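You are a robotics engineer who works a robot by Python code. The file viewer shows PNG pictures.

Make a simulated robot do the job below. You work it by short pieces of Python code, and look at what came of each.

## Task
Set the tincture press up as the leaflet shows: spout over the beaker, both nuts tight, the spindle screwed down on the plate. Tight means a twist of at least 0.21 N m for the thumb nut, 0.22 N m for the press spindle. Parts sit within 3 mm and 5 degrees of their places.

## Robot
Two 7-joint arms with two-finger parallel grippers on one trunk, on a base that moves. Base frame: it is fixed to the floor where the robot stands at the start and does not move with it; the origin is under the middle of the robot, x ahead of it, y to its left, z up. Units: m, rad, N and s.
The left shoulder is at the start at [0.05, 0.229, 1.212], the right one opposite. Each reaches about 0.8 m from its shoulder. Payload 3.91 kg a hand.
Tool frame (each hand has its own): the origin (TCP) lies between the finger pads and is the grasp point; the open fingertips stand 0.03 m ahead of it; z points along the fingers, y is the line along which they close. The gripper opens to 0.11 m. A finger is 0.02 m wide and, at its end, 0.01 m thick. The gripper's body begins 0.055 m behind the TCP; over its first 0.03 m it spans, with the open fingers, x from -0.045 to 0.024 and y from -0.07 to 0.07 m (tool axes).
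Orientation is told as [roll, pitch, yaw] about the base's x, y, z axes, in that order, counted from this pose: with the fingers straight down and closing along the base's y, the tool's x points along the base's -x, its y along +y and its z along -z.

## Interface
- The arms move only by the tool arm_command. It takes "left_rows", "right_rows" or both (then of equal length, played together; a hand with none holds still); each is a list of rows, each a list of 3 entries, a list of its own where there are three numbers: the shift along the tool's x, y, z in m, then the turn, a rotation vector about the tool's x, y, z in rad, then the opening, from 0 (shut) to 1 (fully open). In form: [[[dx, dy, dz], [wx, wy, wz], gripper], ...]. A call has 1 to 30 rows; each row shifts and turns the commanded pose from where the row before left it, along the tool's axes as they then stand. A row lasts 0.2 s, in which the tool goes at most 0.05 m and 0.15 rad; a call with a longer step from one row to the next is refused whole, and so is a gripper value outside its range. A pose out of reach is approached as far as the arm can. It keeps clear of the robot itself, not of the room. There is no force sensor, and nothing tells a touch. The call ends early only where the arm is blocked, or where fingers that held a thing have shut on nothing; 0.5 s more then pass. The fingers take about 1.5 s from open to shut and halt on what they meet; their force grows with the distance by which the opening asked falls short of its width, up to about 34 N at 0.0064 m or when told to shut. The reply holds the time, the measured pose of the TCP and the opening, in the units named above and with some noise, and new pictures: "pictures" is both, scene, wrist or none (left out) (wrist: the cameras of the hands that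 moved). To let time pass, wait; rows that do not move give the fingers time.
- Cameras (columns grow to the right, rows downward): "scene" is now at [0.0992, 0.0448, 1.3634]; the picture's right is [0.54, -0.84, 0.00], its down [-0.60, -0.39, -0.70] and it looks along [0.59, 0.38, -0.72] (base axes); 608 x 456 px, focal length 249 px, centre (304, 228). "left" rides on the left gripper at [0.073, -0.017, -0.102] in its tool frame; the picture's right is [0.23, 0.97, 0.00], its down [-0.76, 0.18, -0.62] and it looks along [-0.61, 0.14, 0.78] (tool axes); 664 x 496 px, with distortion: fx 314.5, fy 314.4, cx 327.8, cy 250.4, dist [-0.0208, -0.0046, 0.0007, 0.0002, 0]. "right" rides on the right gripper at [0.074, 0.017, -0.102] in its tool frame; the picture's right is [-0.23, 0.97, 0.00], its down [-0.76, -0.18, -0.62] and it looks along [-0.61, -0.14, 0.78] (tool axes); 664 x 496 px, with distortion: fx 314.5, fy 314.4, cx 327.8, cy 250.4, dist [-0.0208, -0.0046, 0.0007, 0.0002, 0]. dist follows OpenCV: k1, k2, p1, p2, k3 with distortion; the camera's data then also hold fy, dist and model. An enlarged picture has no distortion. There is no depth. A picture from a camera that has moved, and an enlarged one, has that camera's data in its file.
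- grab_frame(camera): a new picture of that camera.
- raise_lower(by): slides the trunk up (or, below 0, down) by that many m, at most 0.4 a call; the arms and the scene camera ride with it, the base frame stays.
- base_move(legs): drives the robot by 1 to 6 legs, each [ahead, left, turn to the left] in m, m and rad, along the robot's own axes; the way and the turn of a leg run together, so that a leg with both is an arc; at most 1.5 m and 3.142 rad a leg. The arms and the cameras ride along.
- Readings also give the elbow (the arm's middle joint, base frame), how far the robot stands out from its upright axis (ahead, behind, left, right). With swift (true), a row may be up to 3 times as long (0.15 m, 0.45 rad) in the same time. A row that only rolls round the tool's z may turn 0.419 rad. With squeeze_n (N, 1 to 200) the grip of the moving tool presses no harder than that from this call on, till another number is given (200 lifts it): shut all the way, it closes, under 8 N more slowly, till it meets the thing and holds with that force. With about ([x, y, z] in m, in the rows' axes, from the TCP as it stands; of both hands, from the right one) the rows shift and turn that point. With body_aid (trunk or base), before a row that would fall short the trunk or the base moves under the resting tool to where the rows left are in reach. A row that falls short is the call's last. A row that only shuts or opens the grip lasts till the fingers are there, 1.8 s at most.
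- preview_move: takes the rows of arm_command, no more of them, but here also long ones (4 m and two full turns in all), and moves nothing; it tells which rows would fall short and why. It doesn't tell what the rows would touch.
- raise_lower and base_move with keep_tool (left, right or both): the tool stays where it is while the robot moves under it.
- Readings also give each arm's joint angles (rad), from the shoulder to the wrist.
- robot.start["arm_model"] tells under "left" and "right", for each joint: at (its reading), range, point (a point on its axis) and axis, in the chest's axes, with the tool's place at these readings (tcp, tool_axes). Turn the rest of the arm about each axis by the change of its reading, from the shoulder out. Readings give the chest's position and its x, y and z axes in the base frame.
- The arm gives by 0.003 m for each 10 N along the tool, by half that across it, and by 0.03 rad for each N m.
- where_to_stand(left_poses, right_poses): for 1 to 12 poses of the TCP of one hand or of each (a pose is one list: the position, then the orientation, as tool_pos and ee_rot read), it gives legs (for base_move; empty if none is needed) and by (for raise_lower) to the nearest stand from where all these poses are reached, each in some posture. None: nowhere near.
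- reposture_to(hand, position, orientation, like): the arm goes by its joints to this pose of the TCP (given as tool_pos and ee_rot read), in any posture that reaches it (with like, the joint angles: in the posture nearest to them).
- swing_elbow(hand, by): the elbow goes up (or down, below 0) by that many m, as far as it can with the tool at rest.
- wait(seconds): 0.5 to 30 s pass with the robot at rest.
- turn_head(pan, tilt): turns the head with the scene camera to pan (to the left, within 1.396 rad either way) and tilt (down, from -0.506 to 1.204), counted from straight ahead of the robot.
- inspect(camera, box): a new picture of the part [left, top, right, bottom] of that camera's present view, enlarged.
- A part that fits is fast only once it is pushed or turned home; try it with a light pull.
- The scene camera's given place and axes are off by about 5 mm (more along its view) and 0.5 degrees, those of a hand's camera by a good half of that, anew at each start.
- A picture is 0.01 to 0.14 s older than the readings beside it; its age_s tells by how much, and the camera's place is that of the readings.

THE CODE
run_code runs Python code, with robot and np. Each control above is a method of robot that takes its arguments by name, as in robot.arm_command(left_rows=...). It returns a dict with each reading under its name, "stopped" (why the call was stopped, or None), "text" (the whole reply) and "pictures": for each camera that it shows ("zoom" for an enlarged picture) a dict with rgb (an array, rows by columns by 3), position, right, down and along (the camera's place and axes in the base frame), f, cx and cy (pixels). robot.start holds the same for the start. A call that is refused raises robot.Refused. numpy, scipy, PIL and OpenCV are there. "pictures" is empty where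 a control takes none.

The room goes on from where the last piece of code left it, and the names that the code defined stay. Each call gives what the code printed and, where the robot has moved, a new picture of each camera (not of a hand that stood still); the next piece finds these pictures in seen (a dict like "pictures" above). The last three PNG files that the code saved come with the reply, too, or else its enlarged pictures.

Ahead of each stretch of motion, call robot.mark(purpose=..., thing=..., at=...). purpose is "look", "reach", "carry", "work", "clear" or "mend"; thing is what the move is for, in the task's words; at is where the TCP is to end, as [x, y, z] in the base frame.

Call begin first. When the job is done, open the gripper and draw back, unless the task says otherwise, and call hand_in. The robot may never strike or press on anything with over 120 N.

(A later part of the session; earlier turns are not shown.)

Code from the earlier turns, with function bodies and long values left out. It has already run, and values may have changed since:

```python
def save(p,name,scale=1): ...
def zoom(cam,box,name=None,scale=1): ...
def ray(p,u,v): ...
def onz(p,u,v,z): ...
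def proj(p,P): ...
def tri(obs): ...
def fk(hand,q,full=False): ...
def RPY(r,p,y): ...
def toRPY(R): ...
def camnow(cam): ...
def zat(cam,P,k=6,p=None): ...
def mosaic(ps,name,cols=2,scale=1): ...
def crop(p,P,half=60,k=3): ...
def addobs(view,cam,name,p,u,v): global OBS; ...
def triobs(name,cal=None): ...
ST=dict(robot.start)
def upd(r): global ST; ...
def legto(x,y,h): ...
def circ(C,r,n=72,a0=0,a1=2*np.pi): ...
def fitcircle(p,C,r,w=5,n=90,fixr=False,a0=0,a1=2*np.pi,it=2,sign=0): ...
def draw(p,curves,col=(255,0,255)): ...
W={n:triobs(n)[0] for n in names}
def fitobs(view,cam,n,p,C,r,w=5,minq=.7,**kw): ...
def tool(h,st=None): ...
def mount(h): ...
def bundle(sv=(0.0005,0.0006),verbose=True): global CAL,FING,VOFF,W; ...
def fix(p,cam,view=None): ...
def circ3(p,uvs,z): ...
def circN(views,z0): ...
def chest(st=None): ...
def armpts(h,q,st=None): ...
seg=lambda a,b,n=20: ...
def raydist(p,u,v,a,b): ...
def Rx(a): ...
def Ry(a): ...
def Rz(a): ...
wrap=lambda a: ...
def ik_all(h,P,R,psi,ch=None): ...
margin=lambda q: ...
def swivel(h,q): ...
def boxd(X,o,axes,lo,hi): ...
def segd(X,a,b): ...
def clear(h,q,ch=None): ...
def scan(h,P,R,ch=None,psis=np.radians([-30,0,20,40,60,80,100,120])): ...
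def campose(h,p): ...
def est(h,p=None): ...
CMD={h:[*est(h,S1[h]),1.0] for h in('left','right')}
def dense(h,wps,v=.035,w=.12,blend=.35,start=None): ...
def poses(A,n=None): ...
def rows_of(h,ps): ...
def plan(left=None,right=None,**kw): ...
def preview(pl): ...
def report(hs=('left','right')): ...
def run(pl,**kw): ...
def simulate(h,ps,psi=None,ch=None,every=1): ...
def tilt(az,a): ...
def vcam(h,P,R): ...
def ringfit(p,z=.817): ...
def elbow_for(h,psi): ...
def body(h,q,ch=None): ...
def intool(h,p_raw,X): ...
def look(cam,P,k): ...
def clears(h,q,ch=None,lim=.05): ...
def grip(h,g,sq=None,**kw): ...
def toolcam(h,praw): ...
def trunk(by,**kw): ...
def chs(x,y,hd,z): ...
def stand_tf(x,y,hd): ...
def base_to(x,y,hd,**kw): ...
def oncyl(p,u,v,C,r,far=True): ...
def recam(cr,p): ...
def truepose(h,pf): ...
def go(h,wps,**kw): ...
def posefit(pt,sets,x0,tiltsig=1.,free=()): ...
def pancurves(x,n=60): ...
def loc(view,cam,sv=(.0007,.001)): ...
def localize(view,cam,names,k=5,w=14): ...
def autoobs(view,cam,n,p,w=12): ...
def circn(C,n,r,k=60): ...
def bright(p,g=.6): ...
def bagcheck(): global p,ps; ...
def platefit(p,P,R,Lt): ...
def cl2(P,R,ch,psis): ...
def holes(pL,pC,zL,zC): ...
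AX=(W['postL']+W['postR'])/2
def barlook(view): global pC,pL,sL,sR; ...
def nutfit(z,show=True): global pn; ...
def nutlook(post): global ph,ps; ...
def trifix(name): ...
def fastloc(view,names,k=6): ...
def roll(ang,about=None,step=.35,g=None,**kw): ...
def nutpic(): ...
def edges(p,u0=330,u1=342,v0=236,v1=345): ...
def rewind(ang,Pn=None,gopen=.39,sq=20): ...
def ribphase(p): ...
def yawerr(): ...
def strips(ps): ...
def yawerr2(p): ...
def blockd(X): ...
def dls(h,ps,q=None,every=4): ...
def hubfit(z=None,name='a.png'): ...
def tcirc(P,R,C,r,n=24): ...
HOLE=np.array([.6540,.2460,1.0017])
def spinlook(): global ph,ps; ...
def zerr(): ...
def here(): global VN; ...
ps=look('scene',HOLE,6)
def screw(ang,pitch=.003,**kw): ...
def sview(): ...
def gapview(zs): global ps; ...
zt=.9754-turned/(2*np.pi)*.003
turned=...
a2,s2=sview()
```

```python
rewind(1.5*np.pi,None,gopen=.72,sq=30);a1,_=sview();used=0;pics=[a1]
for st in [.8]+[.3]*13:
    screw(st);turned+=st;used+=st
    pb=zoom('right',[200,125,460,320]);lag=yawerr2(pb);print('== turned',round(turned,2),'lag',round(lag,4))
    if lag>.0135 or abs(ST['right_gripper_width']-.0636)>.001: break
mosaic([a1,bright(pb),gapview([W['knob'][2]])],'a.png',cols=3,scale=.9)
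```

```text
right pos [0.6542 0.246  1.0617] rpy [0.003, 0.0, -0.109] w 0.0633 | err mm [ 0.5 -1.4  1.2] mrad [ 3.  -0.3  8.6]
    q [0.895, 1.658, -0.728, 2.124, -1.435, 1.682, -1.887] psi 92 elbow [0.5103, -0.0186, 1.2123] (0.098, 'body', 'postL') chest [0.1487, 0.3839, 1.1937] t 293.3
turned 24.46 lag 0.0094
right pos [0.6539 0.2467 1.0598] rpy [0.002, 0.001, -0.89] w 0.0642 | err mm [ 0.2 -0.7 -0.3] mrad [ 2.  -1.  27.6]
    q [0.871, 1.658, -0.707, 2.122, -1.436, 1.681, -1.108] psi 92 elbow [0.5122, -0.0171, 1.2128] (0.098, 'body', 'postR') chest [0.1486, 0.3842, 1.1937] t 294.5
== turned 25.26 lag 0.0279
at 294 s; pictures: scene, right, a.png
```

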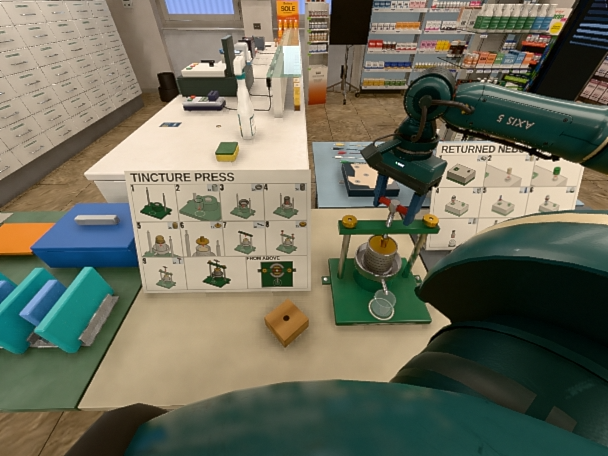

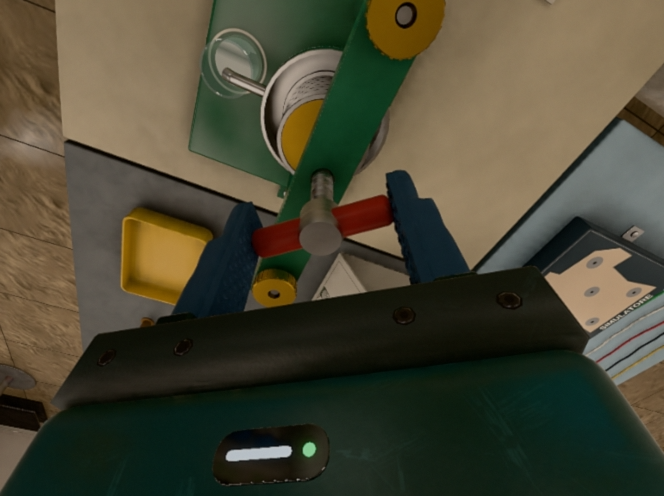

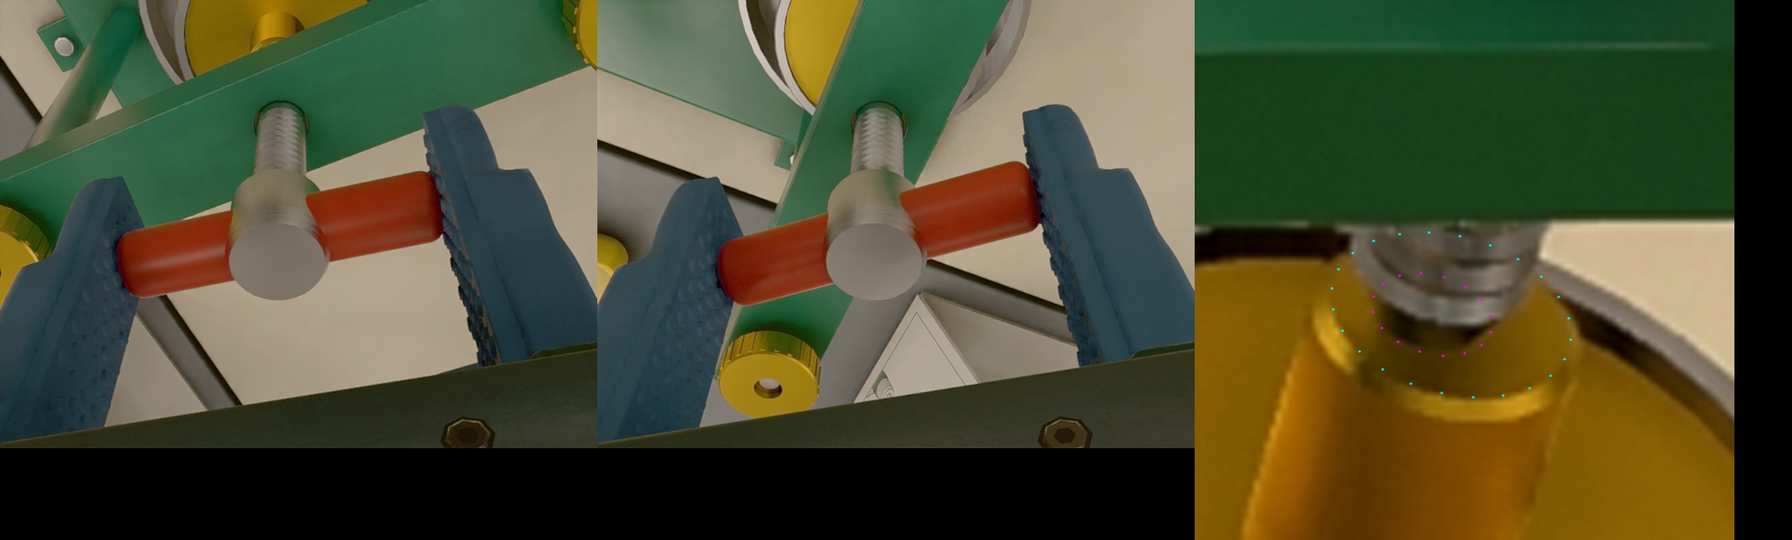

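```python
pp=[look('scene',HOLE,6) for i in range(6)]
print([np.round(p['position'],4) for p in pp[:3]],[ (p['cx'],p['cy']) for p in pp])
pm=dict(pp[0]);same=[p for p in pp if (p['cx'],p['cy'])==(pp[0]['cx'],pp[0]['cy'])];pm['rgb']=np.mean([p['rgb'] for p in same],0).astype(np.uint8)
save(pm,'b.png',2)
c=crop(pm,W['knob']+[0,0,.003],32,12);c2=dict(c);c2['rgb']=(255*(c['rgb']/255.)**.6).astype(np.uint8);save(c2,'a.png')
fk_=fitcircle(pm,W['knob'],.008,5,it=3,fixr=True);print('knob',fk_)
for n in('nutL','nutR'): print(n,fitcircle(pm,W[n],.0043,5,it=3),W[n])
for z in(1.059,1.060,1.061): print(z,fitcircle(pm,np.array([.6543,.2459,z]),.009,6,it=3))
pl_=robot.grab_frame(camera='left')['pictures']['left'];print(proj(fix(pl_,'left'),W['knob']),(W['knob']-pl_['position'])@pl_['along'])
```

```text
[array([0.2541, 0.407 , 1.3529]), array([0.2541, 0.407 , 1.3529]), array([0.2541, 0.407 , 1.3529])] [(-203.0, 252.0), (-203.0, 252.0), (-203.0, 252.0), (-203.0, 252.0), (-203.0, 252.0), (-203.0, 252.0)]
knob (array([0.6542, 0.2447, 0.9628]), 0.008, 0.5333333333333333)
nutL (array([0.6486, 0.3302, 1.0167]), np.float64(0.004264995853201191), 1.0) [0.6488 0.3298 1.0167]
nutR (array([0.6605, 0.1605, 1.0167]), np.float64(0.004202432433500454), 1.0) [0.6605 0.1603 1.0167]
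1.059 (array([0.6554, 0.246 , 1.059 ]), np.float64(0.009095618671173833), 0.9)
1.06 (array([0.6541, 0.2465, 1.06  ]), np.float64(0.009061565308869897), 0.9)
1.061 (array([0.6527, 0.2471, 1.061 ]), np.float64(0.009039812722752581), 0.9)
[[ -947.9844 -2144.1365]] -0.15723179999999995
at 294 s; pictures: b.png, a.png
```

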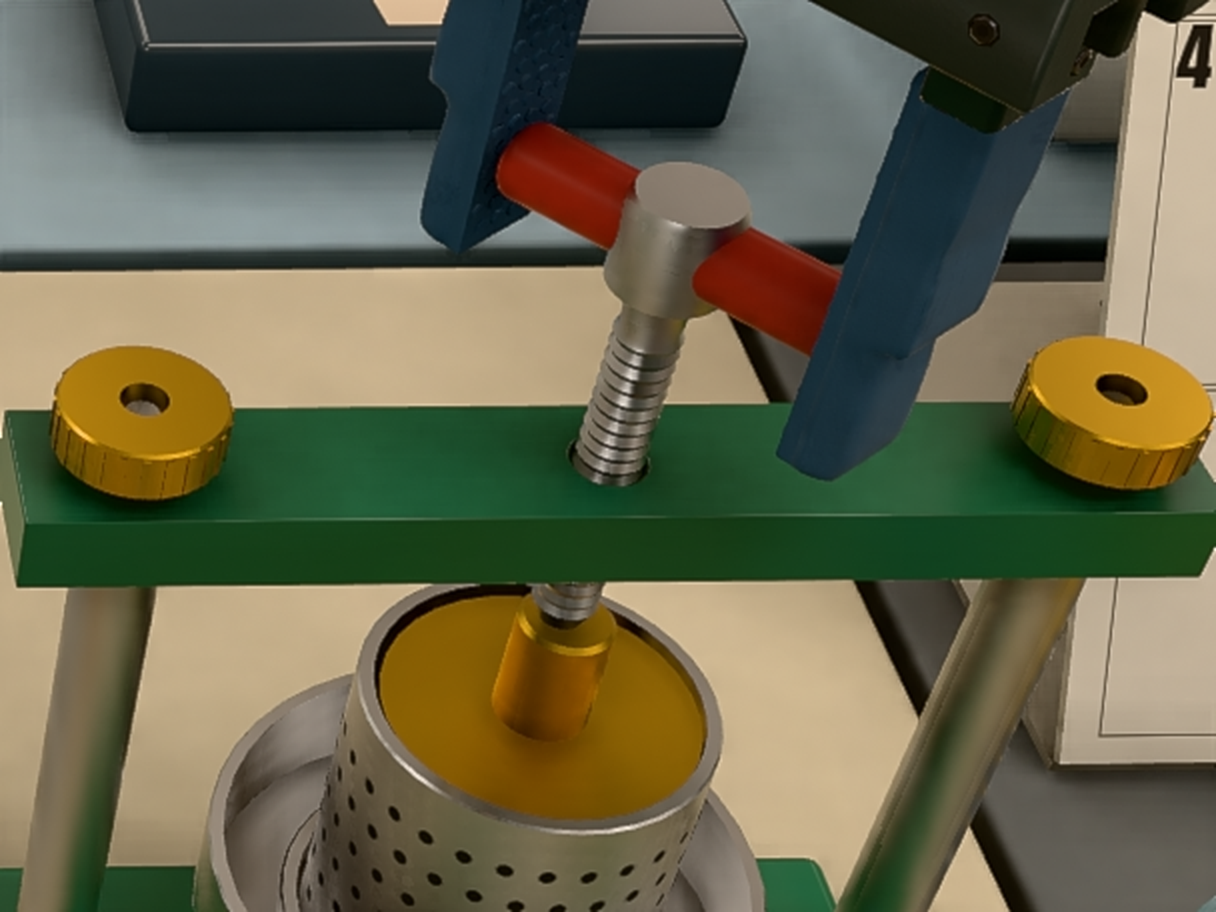

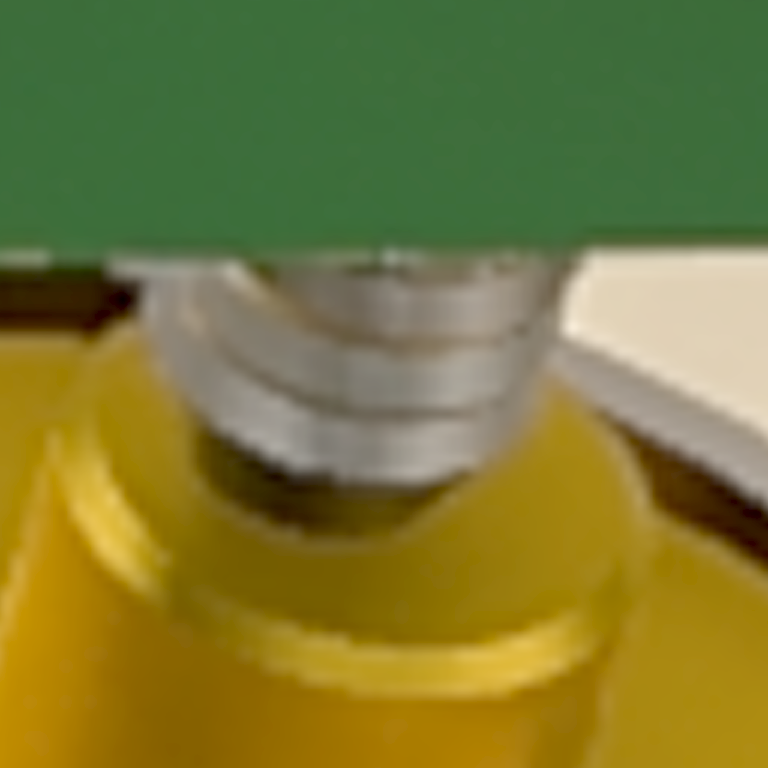

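```python
Pc,Rc_,_=CMD['right']
wpE=[(Pc+[0,0,.06],Rc_,.78,.022),([.605,.155,1.15],Rc_,.78)]
pl=plan(right=wpE,start=[Pc,Rc_,.78]);dls('right',pl['right'],every=1);print(preview(pl))
```

```text
0 [0.654 0.247 1.062] [ 0.87  1.66 -0.7   2.12 -1.43  1.69 -1.08] 0.32 psi 92 (0.1, 'body', 'postR')
1 [0.654 0.247 1.073] [ 0.89  1.65 -0.68  2.11 -1.42  1.73 -1.07] 0.28 psi 94 (0.111, 'body', 'postR')
2 [0.654 0.247 1.092] [ 0.92  1.62 -0.63  2.1  -1.39  1.81 -1.06] 0.2 psi 97 (0.13, 'body', 'postR')
3 [0.652 0.243 1.112] [ 0.96  1.61 -0.59  2.08 -1.36  1.88 -1.06] 0.13 psi 100 (0.148, 'body', 'postR')
4 [0.642 0.226 1.126] [ 0.98  1.7  -0.59  2.1  -1.3   1.87 -1.1 ] 0.14 psi 98 (0.161, 'body', 'postR')
5 [0.628 0.199 1.136] [ 1.01  1.85 -0.64  2.13 -1.23  1.81 -1.19] 0.19 psi 94 (0.169, 'body', 'postR')
6 [0.614 0.172 1.144] [ 1.07  1.98 -0.7   2.15 -1.18  1.79 -1.28] 0.22 psi 92 (0.178, 'body', 'postR')
7 [0.606 0.157 1.149] [ 1.1   2.04 -0.72  2.16 -1.16  1.79 -1.33] 0.22 psi 91 (0.183, 'body', 'postR')
8 [0.605 0.155 1.15 ] [ 1.11  2.05 -0.73  2.16 -1.15  1.79 -1.34] 0.22 psi 91 (0.183, 'body', 'postR')
(9, 'every row is in reach')
at 294 s; pictures: scene
```

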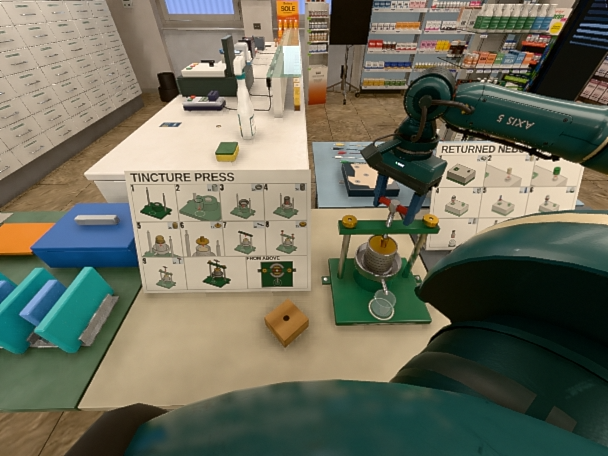

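```python
wpE=[(Pc+[0,0,.06],Rc_,.78,.022),([.59,.135,1.16],Rc_,.78)]
robot.mark(purpose='clear',thing='press spindle',at=[.59,.135,1.16])
grip('right',.78);go('right',wpE)
pz=look('scene',np.array([.63,.245,.93]),2.8);save(pz,'a.png',2)
pm=look('scene',HOLE,6);save(pm,'b.png',1.6)
print(fitcircle(pm,np.array([.6543,.2462,1.06]),.009,6,it=3))
save(zoom('scene',[120,160,320,310]),'c.png',2)
```

```text
right pos [0.655  0.2461 1.06  ] rpy [0.002, -0.001, -0.912] w 0.086 | err mm [ 1.3 -1.3 -0.1] mrad [ 0.4 -2.2  5.6]
    q [0.867, 1.656, -0.707, 2.122, -1.438, 1.681, -1.086] psi 92 elbow [0.5135, -0.0176, 1.2155] (0.097, 'body', 'postR') chest [0.1487, 0.3843, 1.1937] t 295.8
(10, 'every row is in reach')
right pos [0.5918 0.1342 1.1609] rpy [0.002, -0.001, -0.912] w 0.086 | err mm [ 1.8 -0.8  0.9] mrad [ 0.4 -2.2  5.6]
    q [1.063, 2.196, -0.717, 2.164, -1.087, 1.742, -1.447] psi 87 elbow [0.3687, -0.0645, 1.2896] (0.195, 'body', 'postR') chest [0.1486, 0.3843, 1.194] t 298.3
(array([0.654 , 0.2465, 1.06  ]), np.float64(0.009060804350797346), 0.9222222222222223)
at 298 s; pictures: scene, right, a.png, b.png, c.png
```

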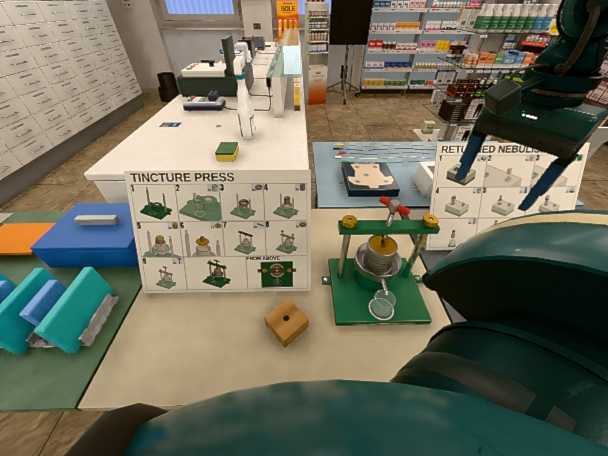

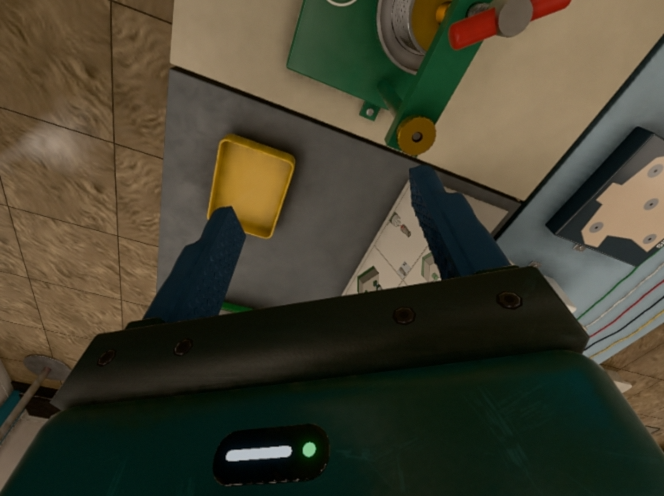

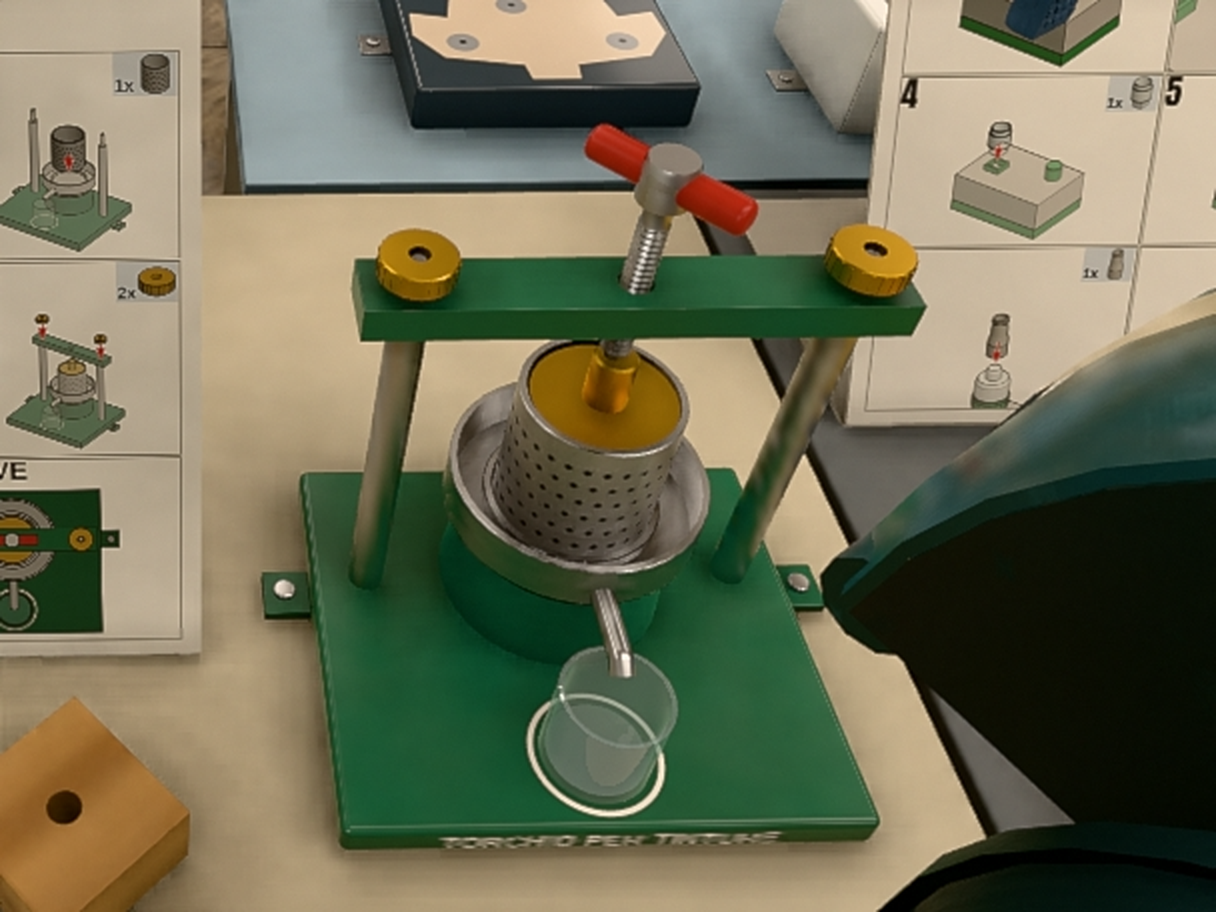

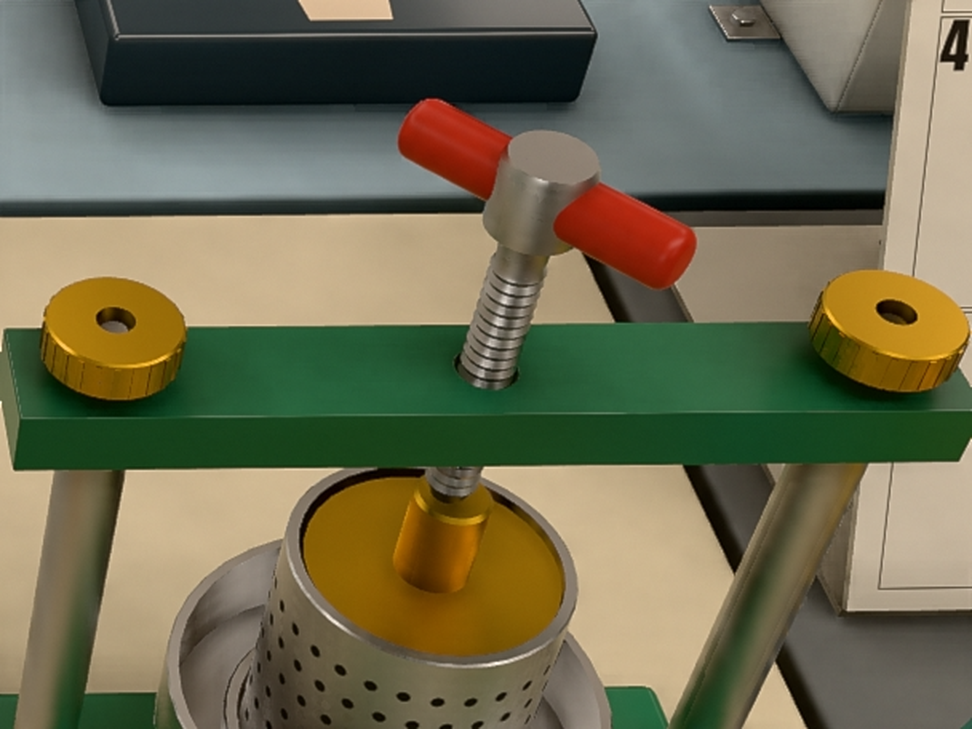

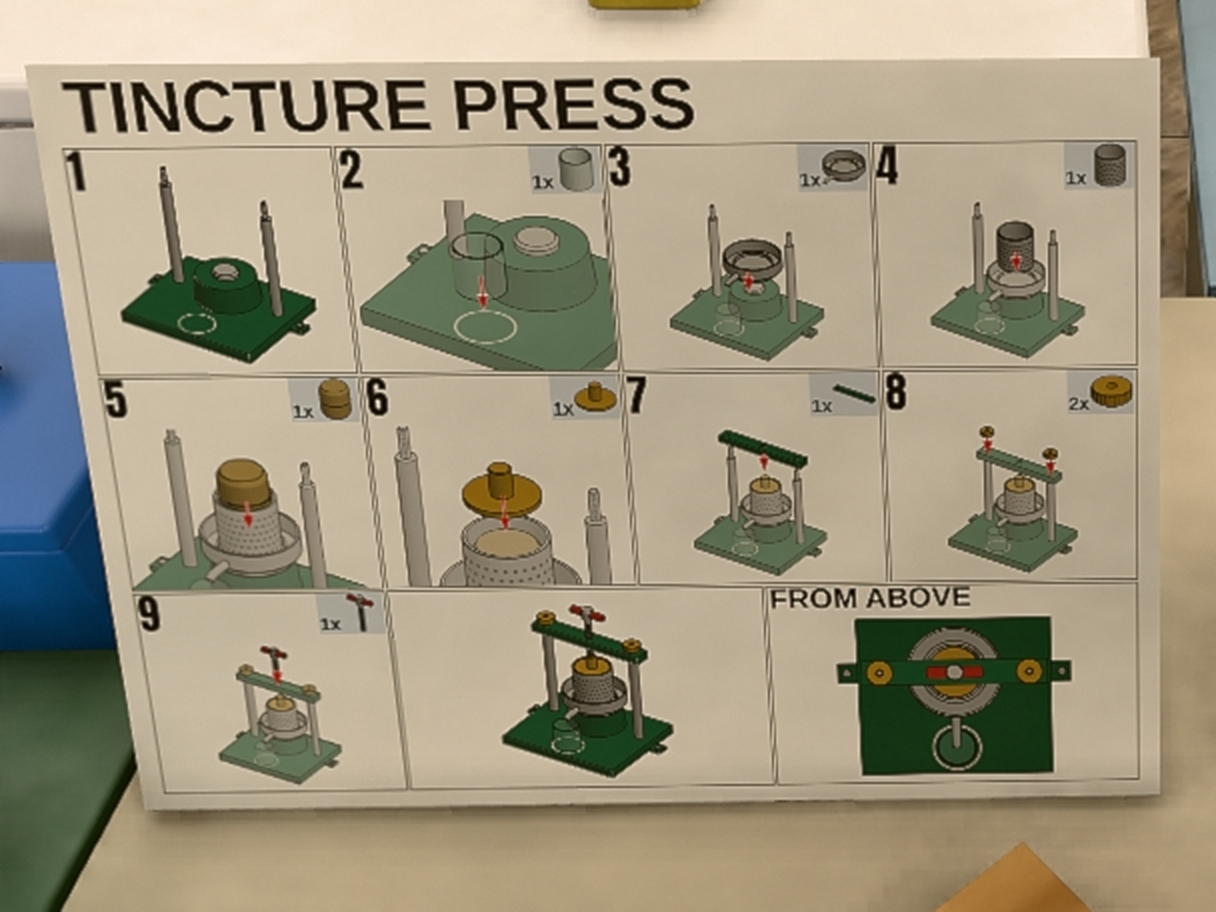

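```python
pb=look('scene',W['ring']+[.01,0,.025],6)
C,r,q=ringfit(pb,W['ring'][2]);print('ring',C,r,q)
best=[]
for z in np.arange(.853,.868,.002):
    try:
        f=fitcircle(pb,np.r_[C[:2],z],.021,5,it=3);print(round(z,3),np.round((f[0]-C)[:2]*1e3,1),round(f[1],4),round(f[2],2))
    except Exception as e: pass
cv=[seg(np.r_[AX[:2],.872],np.r_[C[:2],.872],20),circ(C,.021,30)]
save(draw(pb,cv),'a.png',2)
```

```text
ring [0.5628 0.2389 0.8191] 0.02703108000368479 1158
0.853 [ 0.7 -0.2] 0.0209 0.52
0.855 [0.8 0.4] 0.0208 0.44
0.857 [ 2.5 -1. ] 0.022 0.66
0.859 [ 1.2 -0.7] 0.022 0.64
0.861 [ 1.1 -0.1] 0.0211 0.84
0.863 [ 0.2 -0.6] 0.022 0.71
0.865 [-1.   0.1] 0.0219 0.67
0.867 [-2.1  0.9] 0.0219 0.66
at 298 s; pictures: a.png
```

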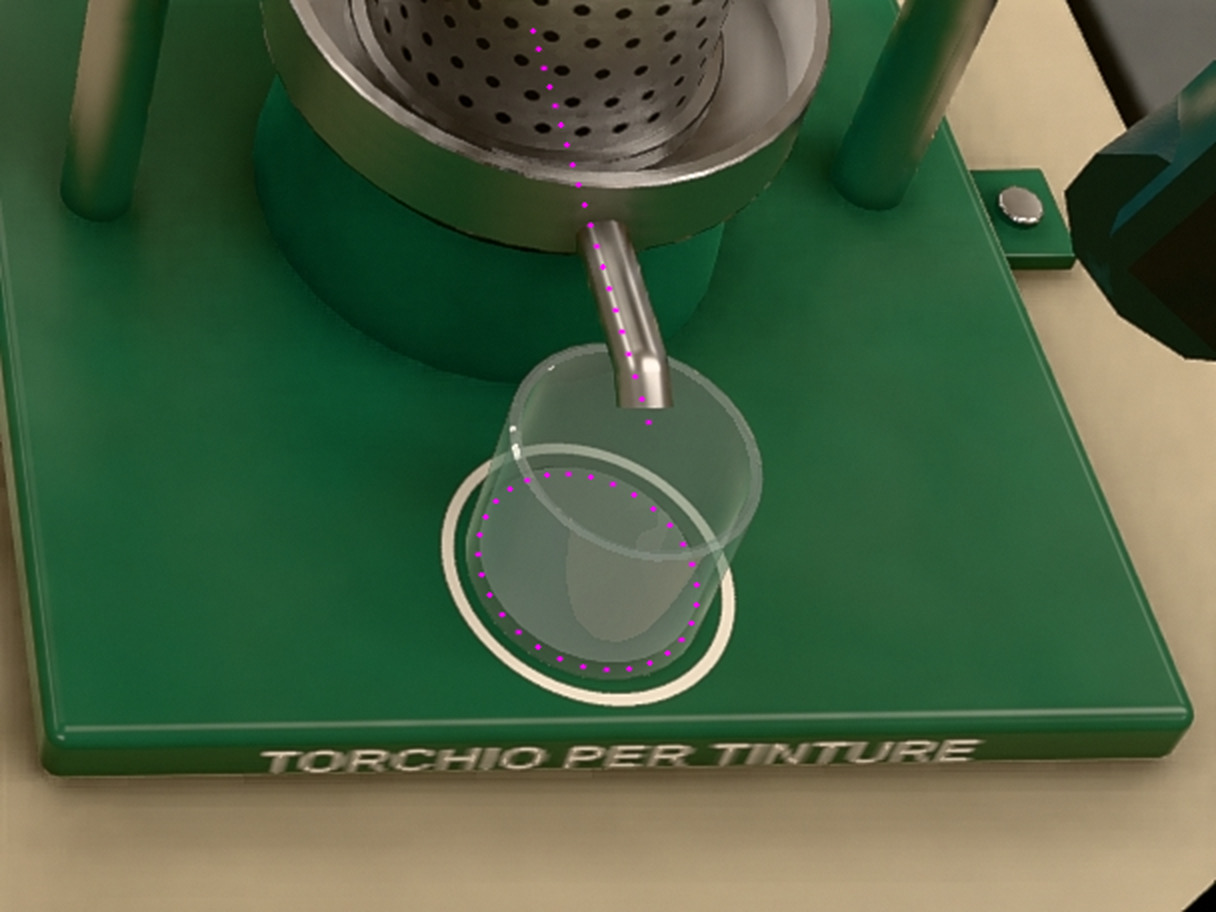

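Request:
hand_in()

```text
Handed in.
```

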